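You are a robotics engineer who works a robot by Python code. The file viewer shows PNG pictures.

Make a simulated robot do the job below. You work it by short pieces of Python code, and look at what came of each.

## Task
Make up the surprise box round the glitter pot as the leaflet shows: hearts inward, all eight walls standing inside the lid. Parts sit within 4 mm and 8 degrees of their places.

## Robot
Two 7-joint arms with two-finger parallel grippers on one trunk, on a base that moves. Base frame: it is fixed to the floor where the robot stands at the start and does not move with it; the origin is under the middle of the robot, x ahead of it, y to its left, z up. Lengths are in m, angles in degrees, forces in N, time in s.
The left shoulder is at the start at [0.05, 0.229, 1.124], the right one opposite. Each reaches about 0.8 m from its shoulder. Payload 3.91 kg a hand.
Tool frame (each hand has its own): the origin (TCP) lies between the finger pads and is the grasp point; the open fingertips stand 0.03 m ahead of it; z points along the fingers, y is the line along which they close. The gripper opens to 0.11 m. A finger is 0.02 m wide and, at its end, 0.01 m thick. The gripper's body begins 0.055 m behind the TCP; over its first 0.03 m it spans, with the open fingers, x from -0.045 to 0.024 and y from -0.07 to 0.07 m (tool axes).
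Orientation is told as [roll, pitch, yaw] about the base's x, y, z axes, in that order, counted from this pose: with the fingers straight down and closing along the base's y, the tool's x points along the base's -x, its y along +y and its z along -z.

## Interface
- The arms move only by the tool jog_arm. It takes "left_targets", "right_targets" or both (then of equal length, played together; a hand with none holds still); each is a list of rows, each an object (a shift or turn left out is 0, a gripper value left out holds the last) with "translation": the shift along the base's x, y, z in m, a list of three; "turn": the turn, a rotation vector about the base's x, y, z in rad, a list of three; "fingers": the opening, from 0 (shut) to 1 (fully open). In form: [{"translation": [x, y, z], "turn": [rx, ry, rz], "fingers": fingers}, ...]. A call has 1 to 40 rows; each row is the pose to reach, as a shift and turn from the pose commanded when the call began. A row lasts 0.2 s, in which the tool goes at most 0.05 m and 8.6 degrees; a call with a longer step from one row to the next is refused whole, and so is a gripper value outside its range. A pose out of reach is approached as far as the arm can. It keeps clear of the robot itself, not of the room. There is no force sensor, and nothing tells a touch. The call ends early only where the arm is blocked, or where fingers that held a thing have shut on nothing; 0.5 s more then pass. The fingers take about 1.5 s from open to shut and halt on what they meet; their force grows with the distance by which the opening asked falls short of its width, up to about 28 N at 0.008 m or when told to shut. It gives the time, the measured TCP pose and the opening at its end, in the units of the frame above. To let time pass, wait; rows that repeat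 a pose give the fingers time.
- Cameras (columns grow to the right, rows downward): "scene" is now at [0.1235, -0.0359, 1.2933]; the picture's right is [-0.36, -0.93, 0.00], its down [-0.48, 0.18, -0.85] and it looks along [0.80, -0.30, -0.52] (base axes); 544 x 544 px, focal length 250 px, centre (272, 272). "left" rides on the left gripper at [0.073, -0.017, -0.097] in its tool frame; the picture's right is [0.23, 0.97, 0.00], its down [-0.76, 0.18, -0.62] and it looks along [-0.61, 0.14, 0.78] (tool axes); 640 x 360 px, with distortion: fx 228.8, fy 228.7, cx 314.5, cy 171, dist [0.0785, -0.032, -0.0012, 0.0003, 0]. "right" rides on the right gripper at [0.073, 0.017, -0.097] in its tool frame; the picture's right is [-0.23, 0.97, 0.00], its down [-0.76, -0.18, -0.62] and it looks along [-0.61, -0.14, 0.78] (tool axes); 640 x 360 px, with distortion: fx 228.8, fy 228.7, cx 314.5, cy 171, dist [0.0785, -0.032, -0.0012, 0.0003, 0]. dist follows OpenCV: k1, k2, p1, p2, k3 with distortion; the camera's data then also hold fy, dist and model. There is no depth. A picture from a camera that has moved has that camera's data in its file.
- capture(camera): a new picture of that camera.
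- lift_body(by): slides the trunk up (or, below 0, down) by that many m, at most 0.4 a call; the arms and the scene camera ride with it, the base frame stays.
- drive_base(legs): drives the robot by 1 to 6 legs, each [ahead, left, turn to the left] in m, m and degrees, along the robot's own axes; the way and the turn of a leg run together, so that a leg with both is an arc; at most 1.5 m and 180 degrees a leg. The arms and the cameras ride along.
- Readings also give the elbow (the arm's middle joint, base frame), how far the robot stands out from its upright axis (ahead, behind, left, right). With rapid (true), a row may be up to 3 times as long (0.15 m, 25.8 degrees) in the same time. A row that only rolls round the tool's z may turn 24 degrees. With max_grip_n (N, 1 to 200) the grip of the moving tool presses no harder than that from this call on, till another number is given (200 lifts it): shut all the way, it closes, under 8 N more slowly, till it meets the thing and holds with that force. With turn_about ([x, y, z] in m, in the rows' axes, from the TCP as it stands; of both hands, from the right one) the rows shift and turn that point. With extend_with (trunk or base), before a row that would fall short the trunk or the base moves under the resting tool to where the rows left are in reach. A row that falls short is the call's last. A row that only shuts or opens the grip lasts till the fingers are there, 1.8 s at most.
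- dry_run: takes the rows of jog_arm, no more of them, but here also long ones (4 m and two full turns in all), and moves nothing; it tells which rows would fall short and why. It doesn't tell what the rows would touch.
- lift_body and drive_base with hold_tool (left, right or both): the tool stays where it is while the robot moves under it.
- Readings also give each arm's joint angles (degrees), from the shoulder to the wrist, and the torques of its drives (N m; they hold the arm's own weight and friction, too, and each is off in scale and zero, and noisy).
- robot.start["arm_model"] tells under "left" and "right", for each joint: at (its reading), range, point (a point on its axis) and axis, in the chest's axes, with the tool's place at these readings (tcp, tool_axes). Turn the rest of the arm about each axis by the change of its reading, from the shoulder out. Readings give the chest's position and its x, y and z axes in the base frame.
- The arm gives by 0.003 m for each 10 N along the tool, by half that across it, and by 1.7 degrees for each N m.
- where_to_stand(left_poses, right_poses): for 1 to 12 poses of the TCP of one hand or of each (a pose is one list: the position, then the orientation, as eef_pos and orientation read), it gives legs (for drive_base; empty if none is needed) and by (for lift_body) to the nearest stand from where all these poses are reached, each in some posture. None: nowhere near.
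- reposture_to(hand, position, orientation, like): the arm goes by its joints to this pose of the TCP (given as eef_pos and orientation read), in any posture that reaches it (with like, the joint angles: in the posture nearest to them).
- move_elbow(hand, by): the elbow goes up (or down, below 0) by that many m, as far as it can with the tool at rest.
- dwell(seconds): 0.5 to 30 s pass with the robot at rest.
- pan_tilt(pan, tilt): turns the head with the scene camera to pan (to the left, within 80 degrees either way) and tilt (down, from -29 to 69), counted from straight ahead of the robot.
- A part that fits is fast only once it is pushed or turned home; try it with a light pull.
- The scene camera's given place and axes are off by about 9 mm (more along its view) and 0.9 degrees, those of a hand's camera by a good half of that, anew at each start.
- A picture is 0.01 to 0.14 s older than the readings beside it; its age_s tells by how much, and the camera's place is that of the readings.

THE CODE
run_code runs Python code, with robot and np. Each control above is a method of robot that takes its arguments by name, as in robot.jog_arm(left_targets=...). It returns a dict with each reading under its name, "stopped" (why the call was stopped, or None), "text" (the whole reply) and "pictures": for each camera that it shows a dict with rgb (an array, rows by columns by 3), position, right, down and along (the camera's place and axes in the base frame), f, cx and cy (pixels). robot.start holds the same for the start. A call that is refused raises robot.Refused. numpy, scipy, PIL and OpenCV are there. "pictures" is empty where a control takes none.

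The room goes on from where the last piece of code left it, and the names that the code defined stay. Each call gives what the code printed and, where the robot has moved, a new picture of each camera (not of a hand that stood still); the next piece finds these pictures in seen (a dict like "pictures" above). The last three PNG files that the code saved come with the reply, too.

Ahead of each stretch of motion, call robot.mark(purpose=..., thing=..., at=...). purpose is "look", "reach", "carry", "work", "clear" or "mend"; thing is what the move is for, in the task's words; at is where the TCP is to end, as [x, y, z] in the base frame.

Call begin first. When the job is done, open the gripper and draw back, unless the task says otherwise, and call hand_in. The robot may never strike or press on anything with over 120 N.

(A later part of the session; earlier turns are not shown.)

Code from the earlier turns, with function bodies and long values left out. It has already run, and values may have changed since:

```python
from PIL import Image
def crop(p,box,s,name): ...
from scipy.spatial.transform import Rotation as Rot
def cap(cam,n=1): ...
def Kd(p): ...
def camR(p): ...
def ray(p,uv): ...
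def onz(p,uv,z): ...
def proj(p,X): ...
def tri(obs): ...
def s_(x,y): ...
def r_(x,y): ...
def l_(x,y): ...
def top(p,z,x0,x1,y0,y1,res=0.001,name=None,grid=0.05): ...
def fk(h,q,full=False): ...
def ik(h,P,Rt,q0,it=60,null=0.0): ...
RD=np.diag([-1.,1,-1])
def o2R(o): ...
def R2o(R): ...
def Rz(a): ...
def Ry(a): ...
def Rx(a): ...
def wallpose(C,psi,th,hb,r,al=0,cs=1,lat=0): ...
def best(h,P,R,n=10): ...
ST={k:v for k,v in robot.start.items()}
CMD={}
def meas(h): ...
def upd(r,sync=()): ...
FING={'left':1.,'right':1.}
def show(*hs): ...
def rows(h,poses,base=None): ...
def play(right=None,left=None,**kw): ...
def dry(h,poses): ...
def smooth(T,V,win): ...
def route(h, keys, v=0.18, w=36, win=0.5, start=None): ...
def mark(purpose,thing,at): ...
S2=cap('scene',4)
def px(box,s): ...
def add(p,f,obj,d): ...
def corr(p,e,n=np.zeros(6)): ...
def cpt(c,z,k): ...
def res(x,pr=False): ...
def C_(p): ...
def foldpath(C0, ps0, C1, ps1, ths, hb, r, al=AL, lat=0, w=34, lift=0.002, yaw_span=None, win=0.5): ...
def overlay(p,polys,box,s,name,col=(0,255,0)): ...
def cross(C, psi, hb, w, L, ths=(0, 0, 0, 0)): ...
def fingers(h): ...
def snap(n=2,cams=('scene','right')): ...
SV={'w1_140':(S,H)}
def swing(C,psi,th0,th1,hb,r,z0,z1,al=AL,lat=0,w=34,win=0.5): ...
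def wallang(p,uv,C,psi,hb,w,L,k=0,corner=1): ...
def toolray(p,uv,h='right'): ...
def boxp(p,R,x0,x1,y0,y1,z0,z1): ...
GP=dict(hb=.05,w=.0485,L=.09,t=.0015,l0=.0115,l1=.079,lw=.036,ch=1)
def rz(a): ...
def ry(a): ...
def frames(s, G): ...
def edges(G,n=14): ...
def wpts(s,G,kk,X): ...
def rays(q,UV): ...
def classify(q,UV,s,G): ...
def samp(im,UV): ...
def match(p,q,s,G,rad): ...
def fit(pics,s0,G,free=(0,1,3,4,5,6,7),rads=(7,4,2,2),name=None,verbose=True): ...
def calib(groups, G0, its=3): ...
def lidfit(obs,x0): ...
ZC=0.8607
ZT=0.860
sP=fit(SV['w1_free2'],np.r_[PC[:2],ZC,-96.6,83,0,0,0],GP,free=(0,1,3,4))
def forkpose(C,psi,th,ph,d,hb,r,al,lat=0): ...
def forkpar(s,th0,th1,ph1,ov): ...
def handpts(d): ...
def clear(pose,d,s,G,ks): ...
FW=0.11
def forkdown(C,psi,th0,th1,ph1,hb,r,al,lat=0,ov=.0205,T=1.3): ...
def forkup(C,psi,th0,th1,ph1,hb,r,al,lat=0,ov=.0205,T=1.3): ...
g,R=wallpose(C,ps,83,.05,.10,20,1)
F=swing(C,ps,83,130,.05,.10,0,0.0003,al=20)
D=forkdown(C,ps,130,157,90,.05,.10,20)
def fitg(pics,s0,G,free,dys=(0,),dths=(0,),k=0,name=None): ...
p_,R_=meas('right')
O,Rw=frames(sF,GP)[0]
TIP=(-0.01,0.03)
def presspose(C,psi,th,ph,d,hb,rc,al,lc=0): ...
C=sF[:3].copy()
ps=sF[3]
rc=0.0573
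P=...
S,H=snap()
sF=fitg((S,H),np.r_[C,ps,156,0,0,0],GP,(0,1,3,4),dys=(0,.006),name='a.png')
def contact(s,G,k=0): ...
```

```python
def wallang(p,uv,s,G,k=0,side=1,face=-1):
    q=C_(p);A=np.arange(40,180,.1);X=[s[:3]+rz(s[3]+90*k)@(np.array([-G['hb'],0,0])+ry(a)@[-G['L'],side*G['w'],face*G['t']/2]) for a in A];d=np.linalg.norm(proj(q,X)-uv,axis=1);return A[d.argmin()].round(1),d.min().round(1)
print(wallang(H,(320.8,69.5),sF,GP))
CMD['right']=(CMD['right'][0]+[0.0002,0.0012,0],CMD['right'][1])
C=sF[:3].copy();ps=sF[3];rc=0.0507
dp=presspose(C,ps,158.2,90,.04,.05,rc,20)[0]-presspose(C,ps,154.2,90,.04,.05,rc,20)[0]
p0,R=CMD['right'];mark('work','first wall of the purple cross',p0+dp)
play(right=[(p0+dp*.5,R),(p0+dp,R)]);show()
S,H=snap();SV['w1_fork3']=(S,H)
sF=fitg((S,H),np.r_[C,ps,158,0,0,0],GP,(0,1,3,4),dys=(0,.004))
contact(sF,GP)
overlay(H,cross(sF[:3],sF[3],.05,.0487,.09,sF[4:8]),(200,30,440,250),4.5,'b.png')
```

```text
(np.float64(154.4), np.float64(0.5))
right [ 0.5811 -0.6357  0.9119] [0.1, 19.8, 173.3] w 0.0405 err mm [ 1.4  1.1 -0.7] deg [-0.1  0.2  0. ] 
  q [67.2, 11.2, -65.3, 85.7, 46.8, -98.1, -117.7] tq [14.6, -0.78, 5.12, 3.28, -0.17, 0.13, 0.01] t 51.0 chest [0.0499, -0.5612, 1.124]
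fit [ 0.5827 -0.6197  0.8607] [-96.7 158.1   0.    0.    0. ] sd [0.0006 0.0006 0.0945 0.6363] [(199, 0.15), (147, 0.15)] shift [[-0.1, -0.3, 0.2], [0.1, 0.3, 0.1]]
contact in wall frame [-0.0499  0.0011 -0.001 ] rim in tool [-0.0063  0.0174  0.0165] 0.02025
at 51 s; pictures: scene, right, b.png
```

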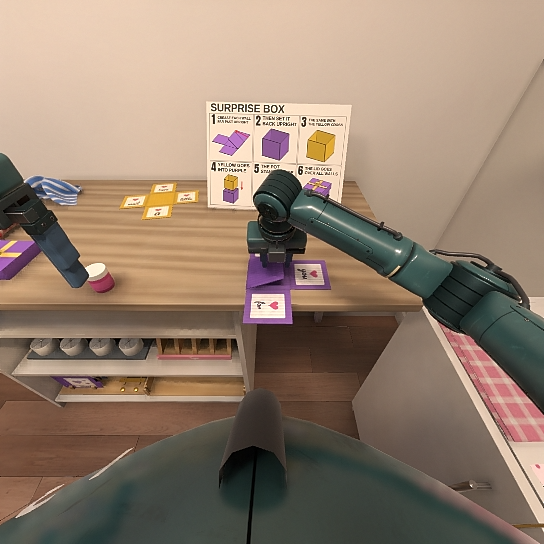

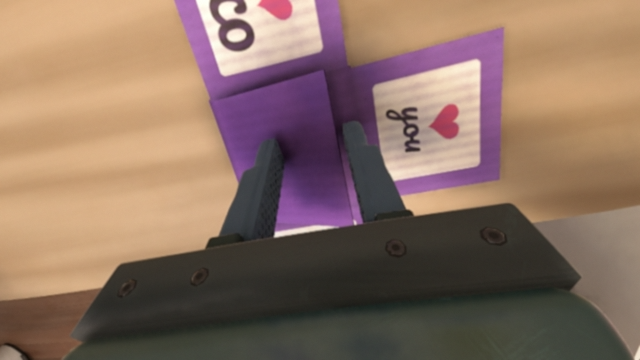

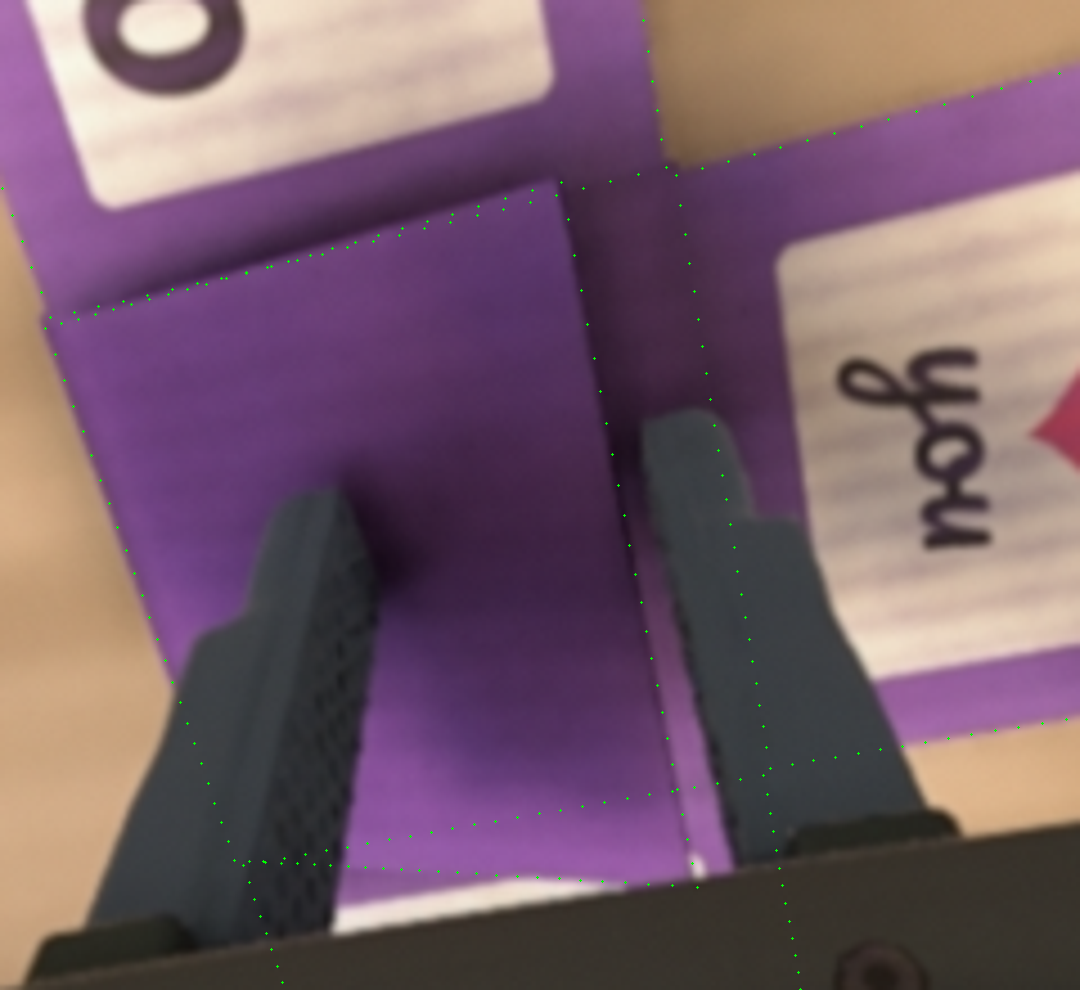

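```python
print(wallang(H,px((200,30),4.5)(558,178),sF,GP))
CMD['right']=(CMD['right'][0]+[0.0003,0.0003,0],CMD['right'][1])
C=sF[:3].copy();ps=sF[3];rc=0.05
def arc(C,ps,t0,t1,d,hb,rc,al,w=40,lc=0,ph=90,rc1=None):
    return [presspose(C,ps,t,ph,d,hb,r,al,lc) for t,r in smooth([0,abs(t1-t0)/w],[[t0,rc],[t1,rc1 or rc]],0.4)]
mark('work','first wall of the purple cross',presspose(C,ps,80,90,.04,.05,rc,20)[0])
play(right=arc(C,ps,158,130,.04,.05,rc,20));show()
S,H=snap()
sF=fitg((S,H),np.r_[C,ps,130,0,0,0],GP,(0,1,3,4),dys=(0,.006,.014,.024),dths=(0,-10,-25),name='a.png');contact(sF,GP)
```

```text
(np.float64(158.1), np.float64(1.0))
right [ 0.5818 -0.6212  0.931 ] [0.1, 19.8, 173.3] w 0.0405 err mm [ 0.2  0.  -0.1] deg [-0.1  0.2 -0. ] 
  q [69.3, 8.4, -64.8, 84.0, 47.6, -100.0, -117.1] tq [15.64, -1.67, 5.51, 2.79, -0.17, 0.04, 0.03] t 52.5 chest [0.0499, -0.5612, 1.124]
fit [ 0.5785 -0.6473  0.8607] [-96.2 106.9   0.    0.    0. ] sd [0.0006 0.0006 0.0889 0.2934] [(233, 0.1), (164, 0.1)] shift [[0.0, -0.2, 0.1], [0.0, 0.3, -0.1]]
contact in wall frame [-0.038   0.0014 -0.0078] rim in tool [ 0.0049  0.0024 -0.0151] 0.02025
at 53 s; pictures: scene, right, a.png
```

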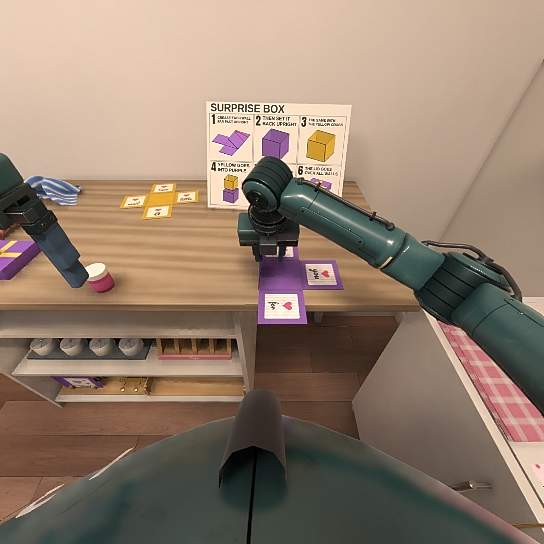

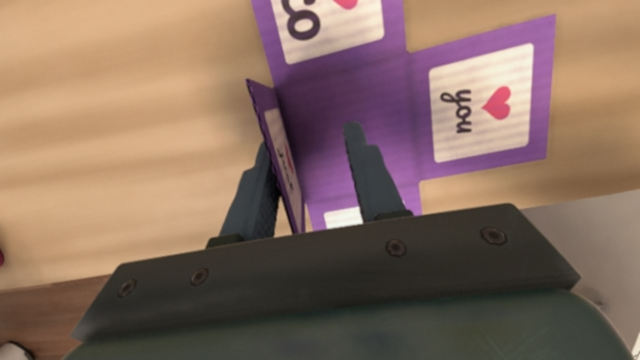

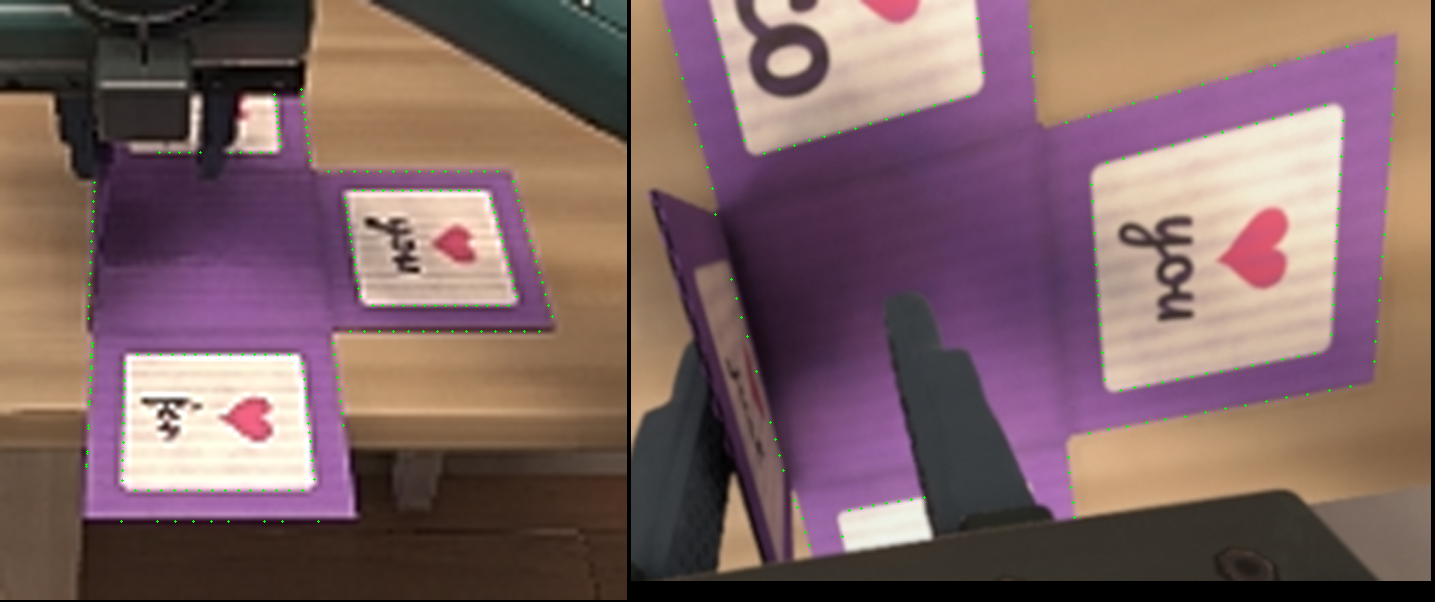

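```python
sP=fitg((S,H),np.r_[sF[:4],90,0,0,0],GP,(0,1,3,4),dths=(0,3),name='a.png');contact(sP,GP)
SV['w1_done']=(S,H)
f=px((190,230),9);EDG=np.array([onz(C_(S2),f(*u),ZT) for u in[(20,672),(380,672),(1240,677)]]);print(EDG)
TY=-6.6;T0=EDG[1].copy()
def uv_(X): return (rz(-TY)@(np.array(X)[:3]-T0))
def xy_(u,v,z=0): return T0+rz(TY)@[u,v,z]
print(uv_(sP),uv_([.0499,-.5612,0]),uv_([.6911,.0177,0]),uv_([.9854,-.2965,0]),uv_([.9068,-.4589,0]),uv_([.8203,-.8693,0]))
```

```text
fit [ 0.5784 -0.6473  0.8607] [-96.2  96.8   0.    0.    0. ] sd [0.0006 0.0006 0.0826 0.1191] [(226, 0.1), (232, 0.12)] shift [[0.0, -0.2, 0.2], [0.0, 0.3, -0.1]]
contact in wall frame [-0.0388  0.0015 -0.001 ] rim in tool [ 0.0059 -0.0131 -0.0183] 0.02025
[[ 0.5086 -0.4511  0.86  ]
 [ 0.4993 -0.5345  0.86  ]
 [ 0.4756 -0.734   0.86  ]]
[ 0.0915 -0.1029  0.0007] [-0.4434 -0.0781 -0.86  ] [ 0.127   0.5706 -0.86  ] [ 0.4555  0.2923 -0.86  ] [ 0.3961  0.122  -0.86  ] [ 0.3573 -0.2956 -0.86  ]
at 53 s; pictures: a.png
```

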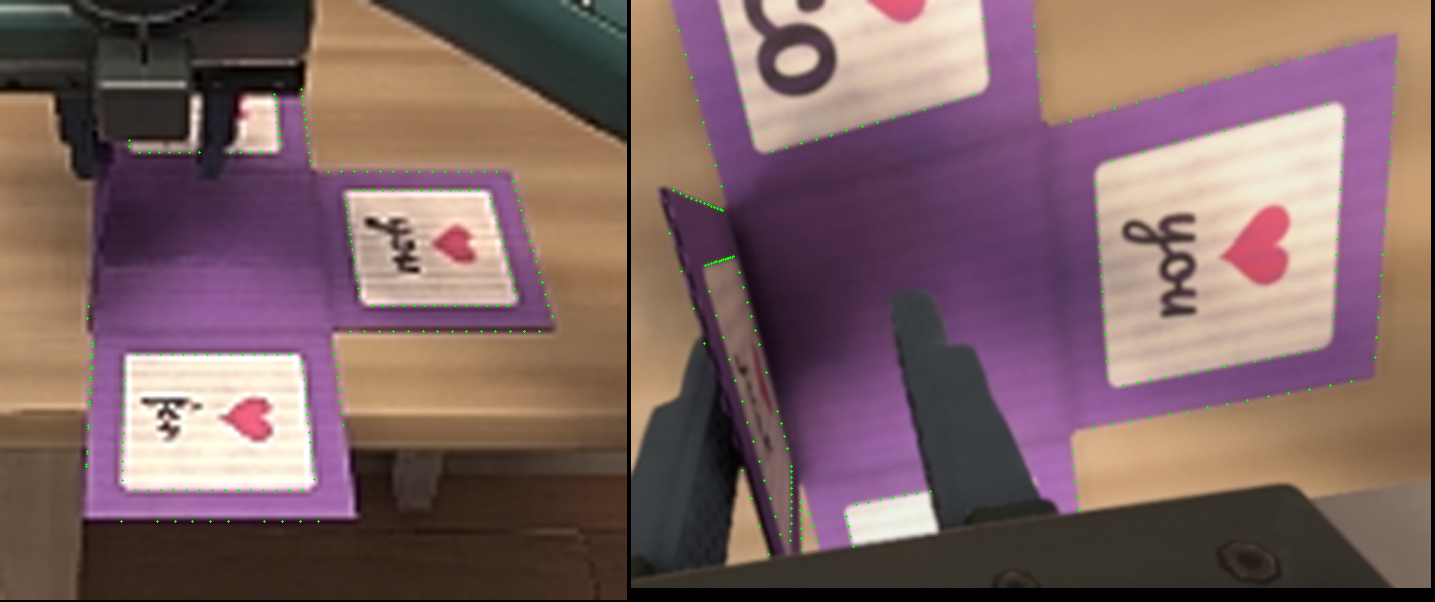

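```python
p0,R=CMD['right'];lft=rz(TY)@[0,1.,0];fwd=rz(TY)@[1.,0,0];up=np.array([0,0,1.])
k1=p0+0.016*lft+0.012*up;k2=k1-0.065*R[:,2]
mark('clear','first wall of the purple cross',k2)
play(right=route('right',[(k1,R,None,0.06),(k2,R)],v=0.14,win=.4));show()
S,H=snap();sP=fitg((S,H),np.r_[sP[:4],89,0,0,0],GP,(0,1,3,4),dths=(0,4),name='a.png')
```

```text
right [ 0.5601 -0.6014  1.0043] [0.1, 19.9, 173.2] w 0.0405 err mm [-1.3  1.3  0.2] deg [-0.1  0.1 -0.1] 
  q [79.7, 7.1, -66.1, 86.7, 57.6, -105.5, -111.0] tq [14.87, -0.58, 5.81, 2.0, -0.15, 0.06, -0.01] t 54.3 chest [0.0499, -0.5612, 1.1236]
fit [ 0.5774 -0.6478  0.8607] [-96.3  88.    0.    0.    0. ] sd [0.0006 0.0006 0.0795 0.1407] [(314, 0.11), (269, 0.11)] shift [[-0.1, -0.0, 0.1], [0.1, 0.2, -0.5]]
at 54 s; pictures: scene, right, a.png
```

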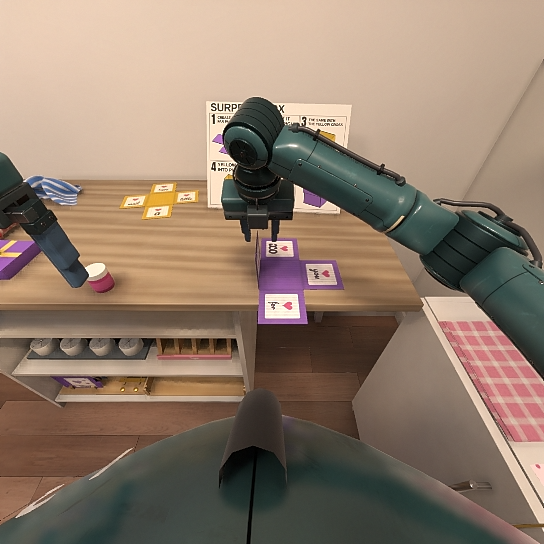

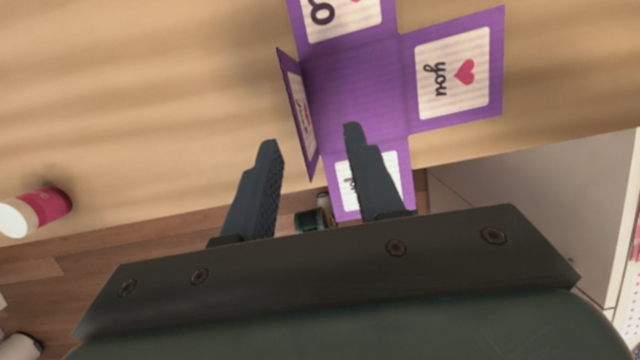

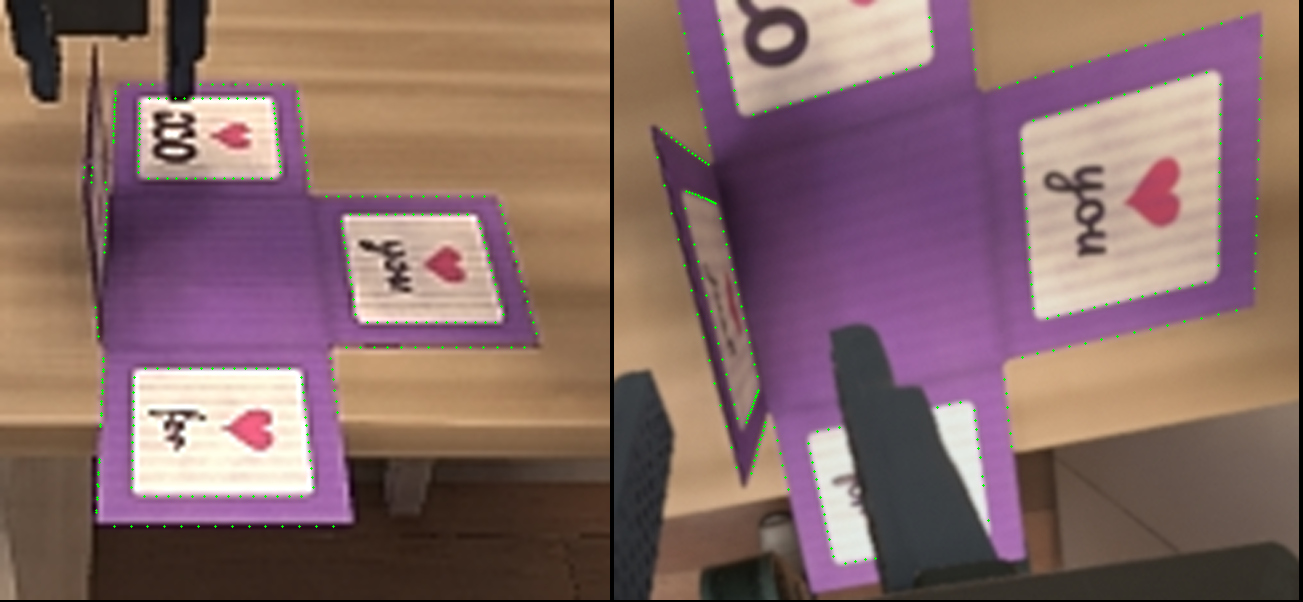

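```python
def bxp(x0,x1,y0,y1,z0,z1,st=.004):
    ax=[np.linspace(a,b,int(abs(b-a)/st)+2) for a,b in((x0,x1),(y0,y1),(z0,z1))];g=np.stack([a.ravel() for a in np.meshgrid(*ax)],1)
    return g[np.any([(g[:,i]==ax[i][0])|(g[:,i]==ax[i][-1]) for i in range(3)],0)]
_F=np.vstack([bxp(-.01,.01,0,.01,.01,.03,.003),bxp(-.012,.012,0,.015,-.055,.01,.003)])
_B=np.vstack([bxp(-.024,.024,-.054,.054,-.10,-.055),bxp(-.045,-.024,-.022,.022,-.1,-.055),bxp(-.042,.042,-.042,.042,-.23,-.1,.008)])
_C={'right':bxp(.062,.1,0,.036,-.125,-.088),'left':bxp(.062,.1,-.036,0,-.125,-.088)}
def hparts(h,d): return {'f+':_F+[0,d/2,0],'f-':(_F+[0,d/2,0])*[1,-1,1],'body':_B,'cam':_C[h]}
def check(h,P,objs,f0=None,skip=()):
    o={};f=FING[h] if f0 is None else f0
    for i,K in enumerate(P):
        if len(K)>2 and K[2] is not None:f=K[2]
        for n,Q in hparts(h,f*FW).items():
            W=K[0]+Q@K[1].T;U=(W-T0)@rz(TY);ds={'tab':np.hypot(np.maximum(-U[:,0],0),np.maximum(U[:,2],0)).min()}
            for j,(s,G) in enumerate(objs):
                s=s(i) if callable(s) else s
                for k,(O,R) in enumerate(frames(s,G)[:4]):
                    if (j,k) in skip:continue
                    X=(W-O)@R;ds['o%dw%d'%(j,k)]=np.linalg.norm(np.maximum(np.maximum(np.array([-G['L'],-G['w'],-.0008])-X,X-np.array([0,G['w'],.0008])),0),axis=1).min()
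            for kx,v in ds.items():
                if v*1000<o.get(n+':'+kx,(99,))[0]:o[n+':'+kx]=(round(float(v)*1000,1),i)
    print(len(P),'rows',{k:v for k,v in o.items() if v[0]<20})
def nxt(s): return np.r_[s[:3],s[3]+90,s[5],s[6],s[7],s[4]]
def midR(A,B,s=.5): return Rot.from_rotvec(Rot.from_matrix(B@A.T).as_rotvec()*s).as_matrix()@A
def topinch(s,G,r,al,pre=(),lat=0):
    g,R=wallpose(s[:3],s[3],0,G['hb'],r,al,1,lat);R0_=pre[-1][1] if pre else CMD['right'][1]
    return route('right',list(pre)+[(g-0.025*R[:,2]+0.095*up,midR(R0_,R,.45),0.45),(g-0.065*R[:,2]+0.004*up,midR(R0_,R,.93),0.45),(g-0.03*R[:,2],R,0.36,0.1),(g,R,0.2,0.09)],w=39)
sP=nxt(sP);P=topinch(sP,GP,.095,35);check('right',P,[(sP,GP)]);print(dry('right',P))
```

```text
22 rows {'f-:o0w3': (8.7, 2), 'f-:o0w0': (10.2, 21), 'f+:o0w0': (10.2, 21)}
every row is in reach
at 54 s; pictures: scene
```

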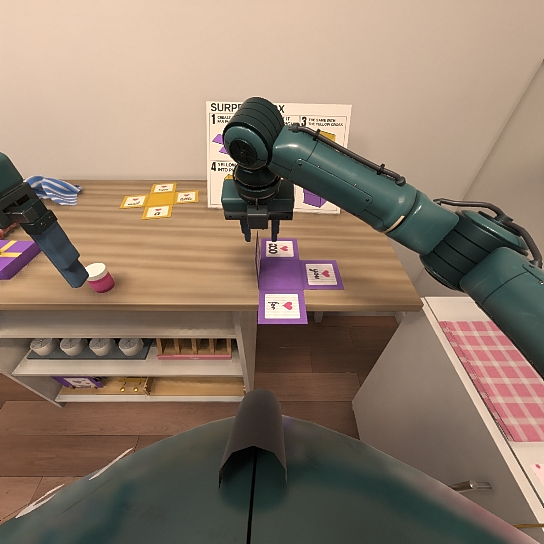

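```python
mark('reach','second wall of the purple cross',P[-1][0])
play(right=P);show()
S,H=snap();s2=fit((S,H),sP,GP,free=(0,1,3,7))
assert np.linalg.norm(s2[:2]-sP[:2])<.004
def grasped(s,G,al):
    # radius and lateral place of the commanded TCP on wall 0
    O,Rw=frames(s,G)[0];X=Rw.T@((CMD['right'][0]+meas('right')[0])/2-O);print('TCP on wall',X);return -X[0],X[1]
r_w,lat=grasped(s2,GP,35)
C0=CMD['right'][0]-(wallpose([0,0,0],sP[3],0,.05,r_w,35,1,lat)[0])
C1=xy_(.092,-.065,ZC-ZT);ps1=-88
F=foldpath(C0,sP[3],C1,ps1,[0,151.5],.05,r_w,35,lat,w=38,lift=.0007,yaw_span=(10,140))
def tipon(r,al,lat):
    a=np.radians(al);return r-(TIP[1]*np.cos(a)-TIP[0]*np.sin(a)),lat+TIP[1]*np.sin(a)+TIP[0]*np.cos(a)
rc,lc=tipon(r_w,35,lat)
D=[presspose(C1,ps1,t,ph,.008,.05,rc,35,lc) for t,ph in[(152,150.5),(155,149),(157,148)]]
check('right',F[-3:],[],0);check('right',D,[],.008/FW);txt=dry('right',F+D);print(txt);assert 'every' in txt
mark('work','second wall of the purple cross',D[-1][0])
play(right=[(*CMD['right'],0.0)]);play(right=F+[(*F[-1],.008/FW)]+D);show()
S,H=snap();sF=fitg((S,H),np.r_[C1,ps1,157,0,0,88],GP,(0,1,3,4,7),dys=(0,.005),dths=(0,-4),name='a.png');contact(sF,GP)
```

```text
right [ 0.4317 -0.6338  0.8596] [90.1, 0.1, -61.4] w 0.0217 err mm [-1.5 -1.9 -1.1] deg [ 0.1 -0.  -0.1] 
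  q [74.4, 29.0, -135.9, 121.1, -53.4, -79.6, -146.0] tq [11.2, -0.67, 4.17, 3.25, -0.58, -0.47, 0.09] t 59.2 chest [0.0499, -0.5612, 1.1239]
fit [ 0.5777 -0.649   0.8607] [-6.3  0.   0.   0.  87.4] sd [0.0009 0.0006 0.1307 0.3035] [(296, 0.11), (123, 0.18)] shift [[0.3, -0.1, 0.2], [-0.3, -0.2, -0.2]]
TCP on wall [-0.0961  0.0001 -0.0005]
3 rows {'body:tab': (14.7, 2)}
3 rows {'f+:tab': (11.8, 2), 'body:tab': (10.5, 2)}
every row is in reach
right [ 0.5848 -0.647   0.8987] [-62.9, 17.8, 151.3] w 0.0077 err mm [ 0.1  0.8 -1. ] deg [-0.  -0.1  0. ] 
  q [47.8, 35.3, -59.0, 97.7, 70.4, -33.6, -124.1] tq [13.41, 1.0, 5.72, 4.41, 0.13, 0.67, 0.06] t 66.8 chest [0.05, -0.5622, 1.1234]
fit [ 0.5823 -0.6099  0.8607] [-88.2 158.8   0.    0.   87. ] sd [0.0006 0.0005 0.0905 0.2659 0.161 ] [(226, 0.13), (153, 0.18)] shift [[-0.1, 0.2, 0.1], [-0.3, 0.0, -0.3]]
contact in wall frame [-0.0646  0.0102 -0.0019] rim in tool [-0.0043  0.0028  0.0039] 0.00385
at 67 s; pictures: scene, right, a.png
```

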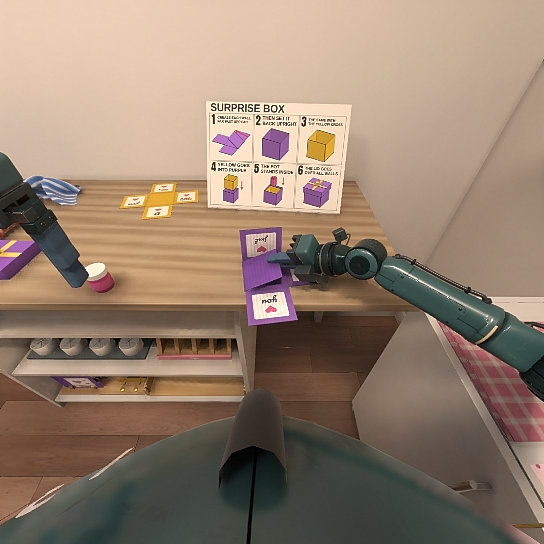

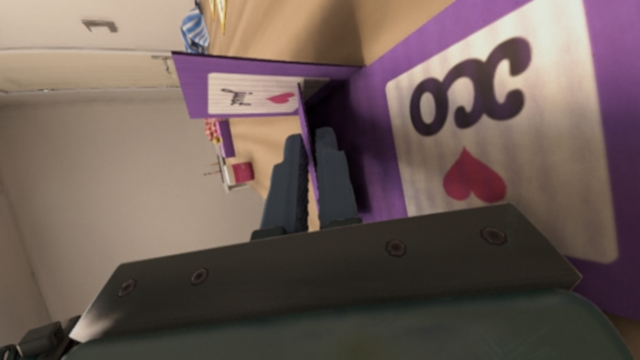

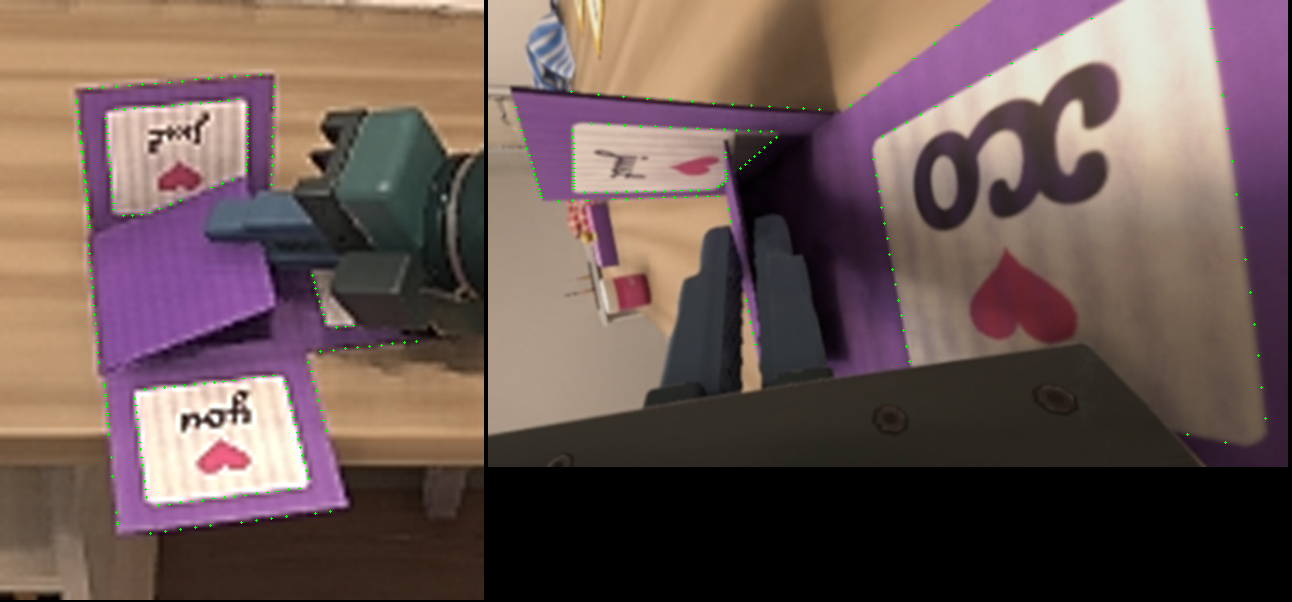

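```python
SV['w2_fork']=(S,H)
overlay(H,cross(sF[:3],sF[3],.05,.0487,.09,sF[4:8])[:1],(270,70,350,235),6,'a.png')
overlay(S,cross(sF[:3],sF[3],.05,.0487,.09,sF[4:8]),(232,222,312,300),12,'b.png')
for fr in[(0,1,3,4,7),(0,1,2,3,4,7,8,9)]:
    fit((S,H),np.r_[sF,0,0],GP,free=fr,rads=(2,2))
```

```text
fit [ 0.5823 -0.6099  0.8607] [-88.2 158.8   0.    0.   87.    0.    0. ] sd [0.0006 0.0005 0.0905 0.2667 0.1608] [(226, 0.13), (153, 0.18)] shift [[-0.1, 0.2, 0.1], [-0.3, 0.0, -0.3]]
fit [ 0.5825 -0.6099  0.8603] [-88.2 158.7   0.    0.   86.7  -0.   -0.3] sd [0.0006 0.0005 0.0006 0.0931 0.2326 0.2207 0.1323 0.1776] [(225, 0.14), (154, 0.15)] shift [[-0.1, 0.3, 0.0], [-0.1, -0.1, -0.2]]
at 67 s; pictures: a.png, b.png
```

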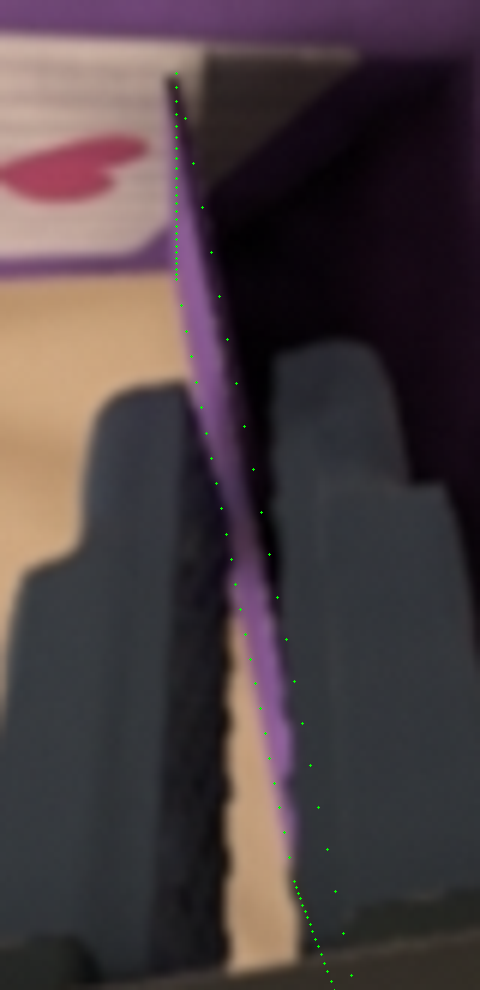

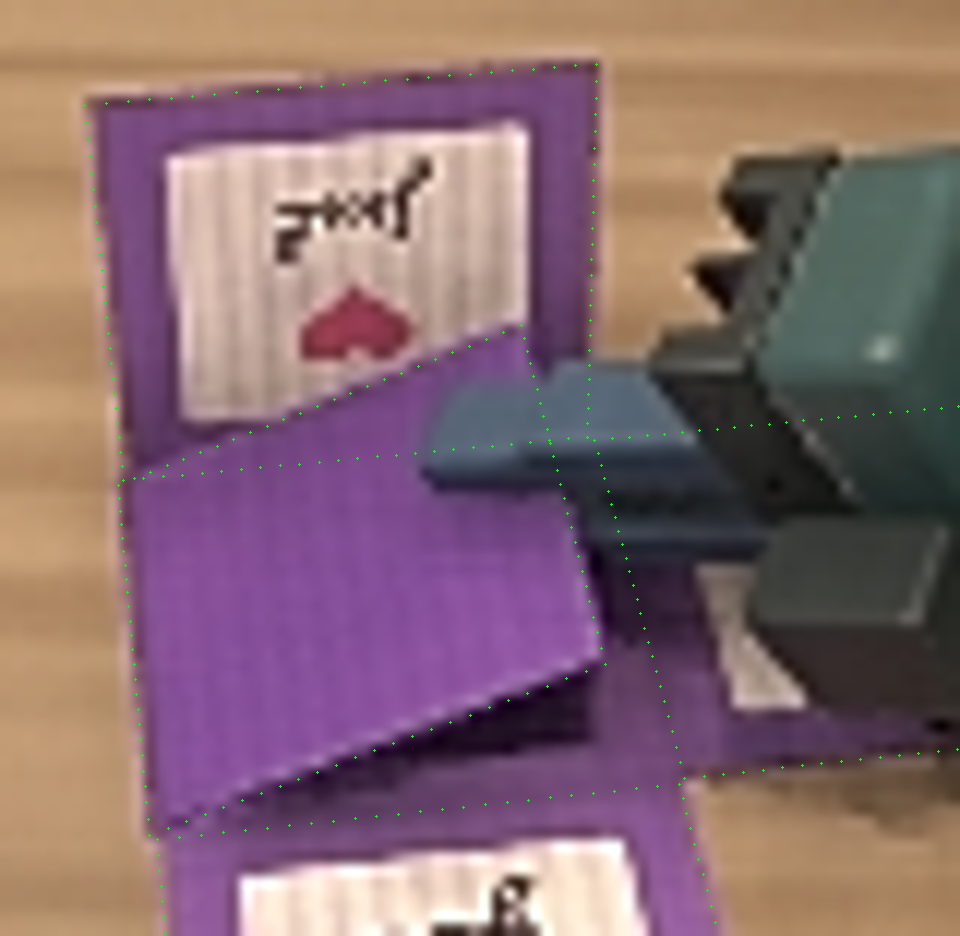

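```python
K=presspose(C1,ps1,158.0,148.5,.008,.05,rc,35,lc)
mark('work','second wall of the purple cross',K[0])
play(right=[K]);S,H=snap();sF=fit((S,H),sF,GP,free=(0,1,3,4,7),rads=(3,2,2));contact(sF,GP)
U=[(*presspose(C1,ps1,t,ph,d,.05,rc,35,lc),.008/FW) for t,ph,d in[(155,149,.008),(151.5,150.5,.005)]]
b=wallpose(C1+[0,0,.0005],ps1,151,.05,r_w,35,1,lat)
F=swing(C1,ps1,151,90,.05,r_w,.0005,0.0003,al=35,lat=lat,w=38)
mark('work','second wall of the purple cross',F[-1][0])
play(right=U+[b,(*b,0.0)]+F)
mark('clear','second wall of the purple cross',F[-1][0])
play(right=[(*F[-1],0.3)]);show()
S,H=snap();sP=fitg((S,H),np.r_[C1,ps1,89,0,0,87],GP,(0,1,3,4,7),dths=(0,-4,4),name='a.png')
```

```text
fit [ 0.5831 -0.6111  0.8607] [-88.3 159.4   0.    0.   86.9] sd [0.0006 0.0005 0.0908 0.236  0.1644] [(226, 0.13), (155, 0.18)] shift [[0.0, -0.0, 0.1], [-0.3, 0.1, -0.1]]
contact in wall frame [-0.065   0.0087 -0.0015] rim in tool [-0.0033  0.0023  0.005 ] 0.00385
right [ 0.5811 -0.5598  0.9561] [0.0, 34.9, -178.0] w 0.0326 err mm [-0.5 -0.1 -1. ] deg [-0.   0.1  0. ] 
  q [78.6, 6.4, -78.9, 89.4, 45.2, -88.2, -109.7] tq [14.89, -1.38, 6.06, 2.15, -0.42, 0.14, 0.02] t 72.2 chest [0.05, -0.5621, 1.1234]
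fit [ 0.5835 -0.6096  0.8607] [-88.1  84.8   0.    0.   86.9] sd [0.0006 0.0005 0.0857 0.1129 0.1118] [(251, 0.13), (281, 0.13)] shift [[-0.2, -0.0, 0.2], [0.1, 0.2, -0.8]]
at 72 s; pictures: scene, right, a.png
```

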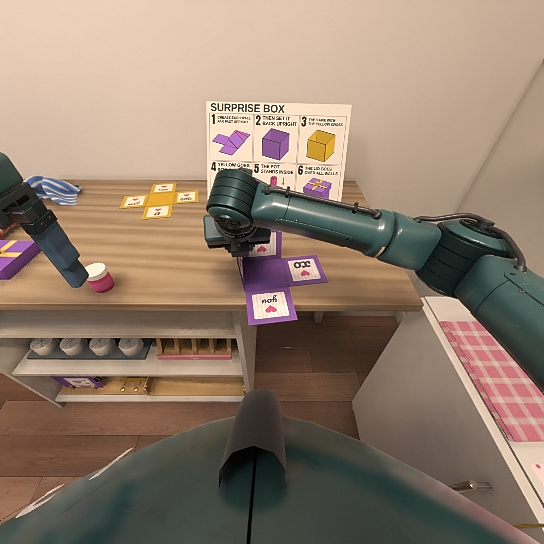

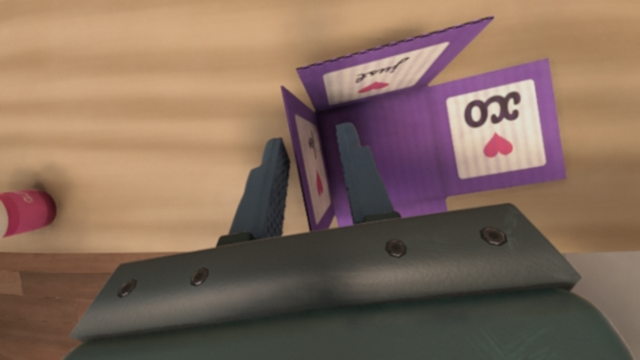

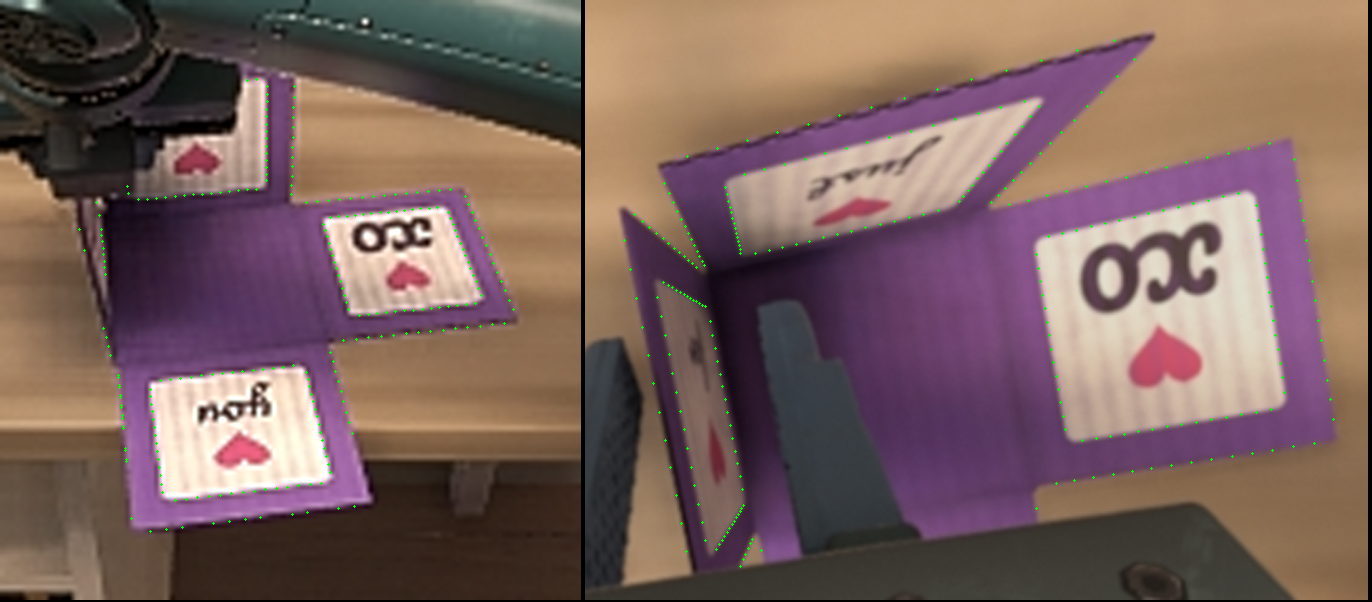

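```python
SV['w2_free']=(S,H);sW2=sP.copy()
def lpress(s,G,k,th,rc,R,lc=0):
    # closed fingertips of the left hand on the outer face of wall k
    B=rz(s[3]+90*k);K=s[:3]+B@(np.array([-G['hb'],0,0])+ry(th)@np.array([-rc,lc,-0.0008]));n=B@ry(max(th,100))@[0,0,1.]
    dn=R.T@(B@[1.,0,0]);e=np.array([.01*np.sign(dn[0]),0,.03]) if abs(dn[0])>abs(dn[1]) else np.array([0,.01*np.sign(dn[1]),.03])
    return K-R@e,R
def larc(s,G,k,t0,t1,rc,Rf,w=60,lc=0):
    return [lpress(s,G,k,t,rc,Rf(t) if callable(Rf) else Rf,lc) for t, in smooth([0,max(abs(t1-t0)/w,.05)],[[t0],[t1]],0.4)]
def apart(Pr,Pl):
    from scipy.spatial import cKDTree
    n=max(len(Pr),len(Pl));A=np.vstack(list(hparts('right',.04).values()))[::5];B=np.vstack(list(hparts('left',.04).values()))[::5];ds=[]
    for i in range(n):
        a=Pr[min(i,len(Pr)-1)];b=Pl[min(i,len(Pl)-1)];ds.append(cKDTree(a[0]+A@a[1].T).query(b[0]+B@b[1].T)[0].min())
    print('hands apart',round(min(ds),3),int(np.argmin(ds)));return min(ds)
s3=nxt(sP);p0,R=CMD['right']
Pr=topinch(s3,GP,.098,25,pre=[(p0-0.03*R[:,2]+0.022*up,R,0.3)]);check('right',Pr,[(s3,GP)]);print(dry('right',Pr))
RL=rz(s3[3])@RD
g=lpress(s3,GP,3,68,.06,RL)[0]
Pl=[(*CMD['left'],1.0)]*6+route('left',[(g+0.06*lft+0.04*up,RL,0.0),(g,RL,0.0,0.08)],v=0.13);check('left',Pl,[(s3,GP)]);apart(Pr,Pl)
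A3=larc(s3,GP,3,68,165,.06,RL)
def Rfar(t): return rz(s3[3])@ry(-12*np.clip((140-t)/50,0,1))@RD
A2=larc(s3,GP,2,62,162,.06,Rfar)
print(dry('left',Pl[::3]+A3+A3[::-3]+A2))
check('left',A3,[(s3,GP)],0,skip=[(0,3)]);check('left',A2,[(s3,GP)],0,skip=[(0,2)]);check('left',A2[:1],[(s3,GP)],0)
```

```text
21 rows {'f+:o0w0': (10.2, 20), 'f-:o0w0': (10.2, 20), 'f-:o0w3': (6.5, 1)}
every row is in reach
24 rows {'f-:o0w3': (9.3, 23)}
hands apart 0.122 23
left hand would fall short: row 8, 9, 10, 11, 12, 13, 14, 15, 16, 17, 18, 19, 20, 21, 22, 23, 24, 25, 26, 27, 28, 29, 30, 31, 32, 33, 34 (row 8: the arm would meet the other arm; short by 0.035 m and 0.0 degrees; the last pose is in reach with the trunk moved by -0.15 m; with extend_with the robot looks for a place from which the rows are in reach)
11 rows {'f+:tab': (17.0, 10), 'f-:tab': (17.0, 10), 'body:o0w2': (14.6, 10)}
11 rows {'body:o0w3': (14.9, 10)}
1 rows {'f+:o0w2': (10.7, 0), 'f-:o0w2': (10.7, 0)}
at 72 s; pictures: scene
```

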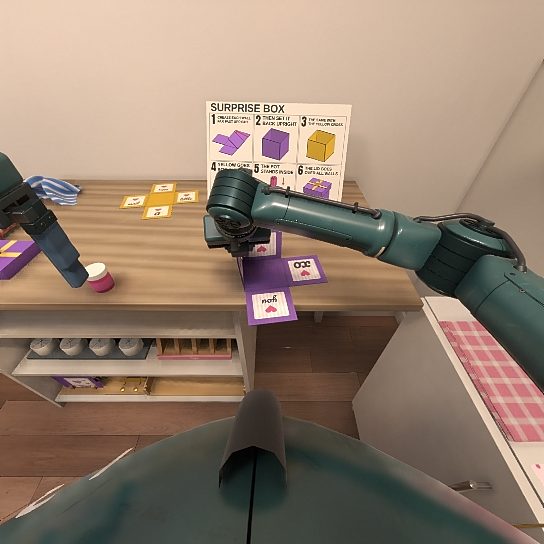

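```python
Pr=topinch(s3,GP,.098,25,pre=[(p0-0.025*R[:,2]+0.028*up+0.003*lft,R,0.3)]);check('right',Pr,[(s3,GP)])
Pl=[(*CMD['left'],1.0)]*8+route('left',[(g+0.06*lft+0.04*up,RL,0.0),(g,RL,0.0,0.1)],v=0.16);assert apart(Pr,Pl)>.08
mark('reach','third wall of the purple cross',Pr[-1][0])
play(right=Pr,left=Pl);play(right=[(*CMD['right'],0.0)]);show('right','left')
S,H,HL=snap(2,('scene','right','left'));s3=fit((S,H,HL),s3,GP,free=(0,1,3,6,7),name='a.png');SV['w3_hold']=(S,H,HL)
A3=larc(s3,GP,3,68,165,.06,RL);A2=larc(s3,GP,2,62,162,.06,Rfar);print(dry('left',A3+A3[::-3]+A2))
```

```text
21 rows {'f+:o0w0': (10.2, 20), 'f-:o0w0': (10.2, 20), 'f-:o0w3': (7.8, 0)}
hands apart 0.122 22
right [ 0.4348 -0.6155  0.8604] [90.1, 0.1, -63.4] w 0.0008 err mm [-0.7 -1.1 -0.3] deg [ 0.1 -0.  -0.3] 
  q [75.4, 22.8, -136.5, 120.0, -48.1, -85.1, -146.3] tq [10.53, -0.36, 4.05, 3.18, -0.7, -0.59, 0.07] t 78.2 chest [0.05, -0.5621, 1.1238]
left [ 0.5811 -0.5259  0.9477] [0.0, -0.1, 2.0] w 0.0 err mm [0.3 0.4 1.7] deg [ 0.  -0.1  0.1] 
  q [92.2, 23.8, -91.1, 80.5, -88.1, 90.1, -114.9] tq [14.11, -1.09, 5.49, -1.31, 0.16, 0.14, 0.21] t 78.2 chest [0.05, -0.5621, 1.1238]
fit [ 0.5841 -0.6106  0.8607] [ 1.9  0.   0.  86.6 84.5] sd [0.0005 0.0004 0.0902 0.2316 0.1283] [(305, 0.13), (142, 0.19), (133, 0.2)] shift [[0.2, -0.2, 0.2], [0.2, -0.2, -0.4], [-0.0, 0.7, -0.8]]
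every row is in reach
at 78 s; pictures: scene, right, left, a.png
```

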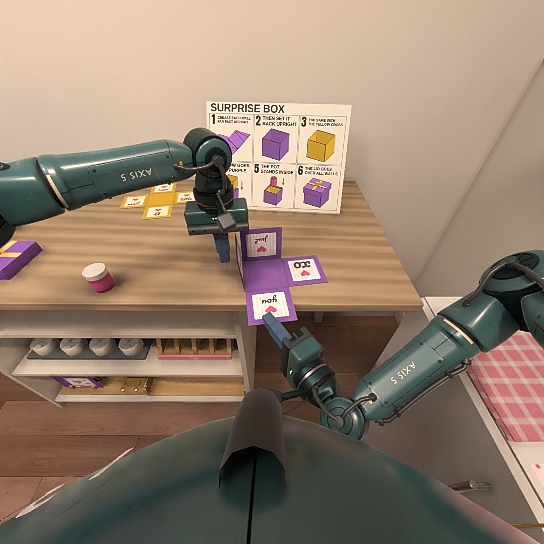

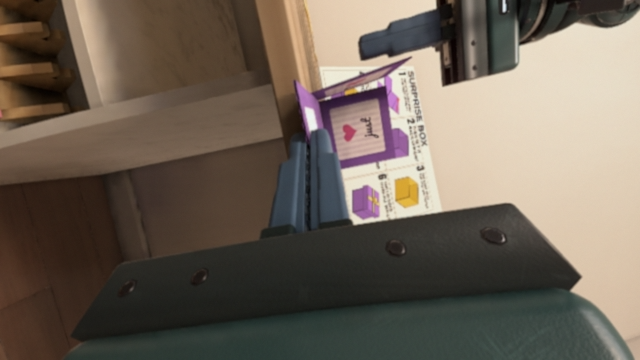

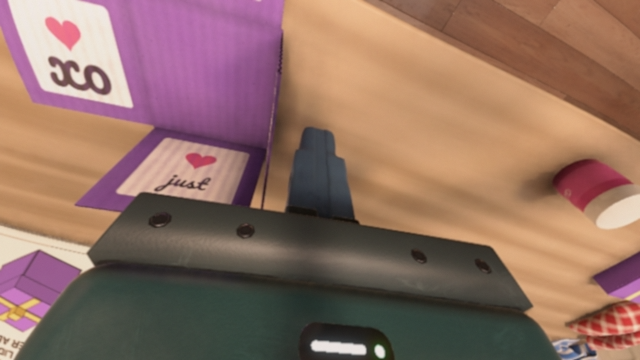

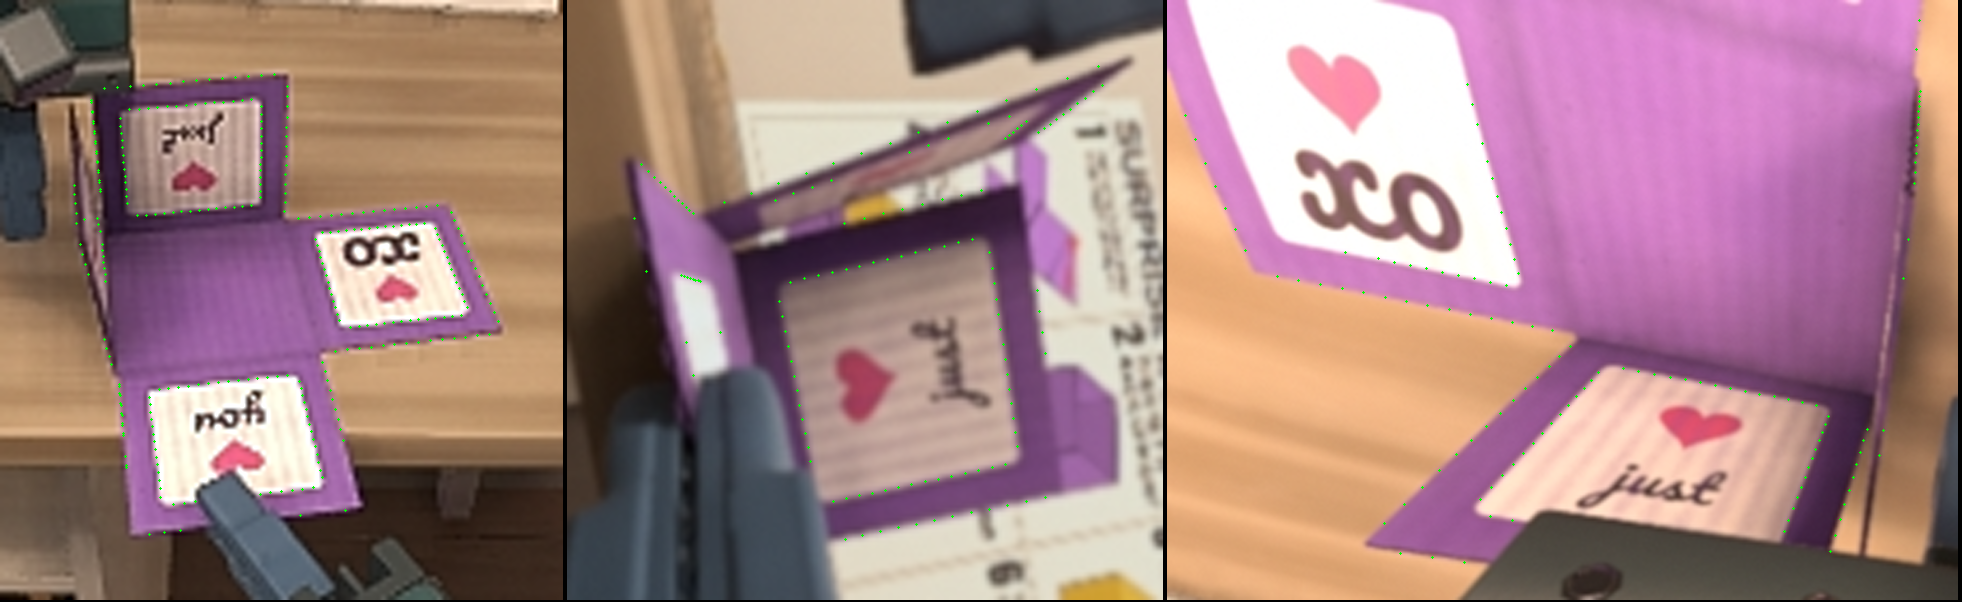

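```python
A3=larc(s3,GP,3,68,163,.06,RL)
mark('work','second wall of the purple cross',A3[-1][0])
play(left=A3);show('left')
S,H,HL=snap(3,('scene','right','left'));SV['w2_press']=(S,H,HL)
sF=fitg((S,H,HL),np.r_[s3[:7],162],GP,(0,1,3,6,7),dths=(0,-3,3),k=3)
def gam(p,g=.55):
    q=dict(p);q['rgb']=(255*(p['rgb']/255.)**g).astype(np.uint8);return q
def wallpoly(s,G,k,face=0):
    O,R=frames(s,G)[k];return [O+R@[-r,l*G['w'],face*G['t']/2] for r,l in[(0,1),(G['L'],1),(G['L'],-1),(0,-1)]]
def zoom(pics,s,G,ks,name='a.png',face=-1,Hh=620):
    tiles=[];ZM.clear();x=0
    for p in pics:
        polys=[wallpoly(s,G,k,face) for k in ks];U=proj(C_(p),np.vstack(polys));m=5 if p['cam']=='scene' else 12
        lo=np.maximum(U.min(0)-m,0).astype(int);hi=np.minimum(U.max(0)+m,p['rgb'].shape[1::-1]).astype(int);sc=max(1,int(min(Hh/(hi[1]-lo[1]),700/(hi[0]-lo[0]))))
        overlay(gam(p),polys,(*lo,*hi),sc,'/tmp/t.png');im=np.array(Image.open('/tmp/t.png'));tiles.append(np.pad(im,((0,Hh-im.shape[0]),(0,4),(0,0))))
        ZM.append(lambda u,v,lo=lo,sc=sc,x=x:(lo[0]+(u-x)/sc-.5,lo[1]+v/sc-.5));x+=im.shape[1]+4
    Image.fromarray(np.hstack(tiles)).save(name);import os;os.remove('/tmp/t.png')
ZM=[];zoom((S,H,HL),sF,GP,[3])
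```

```text
left [ 0.5838 -0.6066  0.9094] [0.0, -0.1, 2.0] w 0.0 err mm [-0.2  1.1  0.4] deg [ 0.  -0.1  0.1] 
  q [88.6, 9.0, -92.6, 66.9, -90.3, 86.8, -113.7] tq [14.19, -1.79, 4.93, -0.76, 0.2, 0.12, 0.27] t 80.4 chest [0.05, -0.5621, 1.1238]
fit [ 0.5832 -0.6107  0.8607] [  1.9   0.    0.   85.2 162.7] sd [0.0005 0.0004 0.0789 0.9736 0.3274] [(225, 0.12), (99, 0.17), (146, 0.15)] shift [[0.1, 0.0, 0.1], [0.3, -0.2, -0.2], [-0.0, 0.6, -0.6]]
at 80 s; pictures: scene, left, a.png
```

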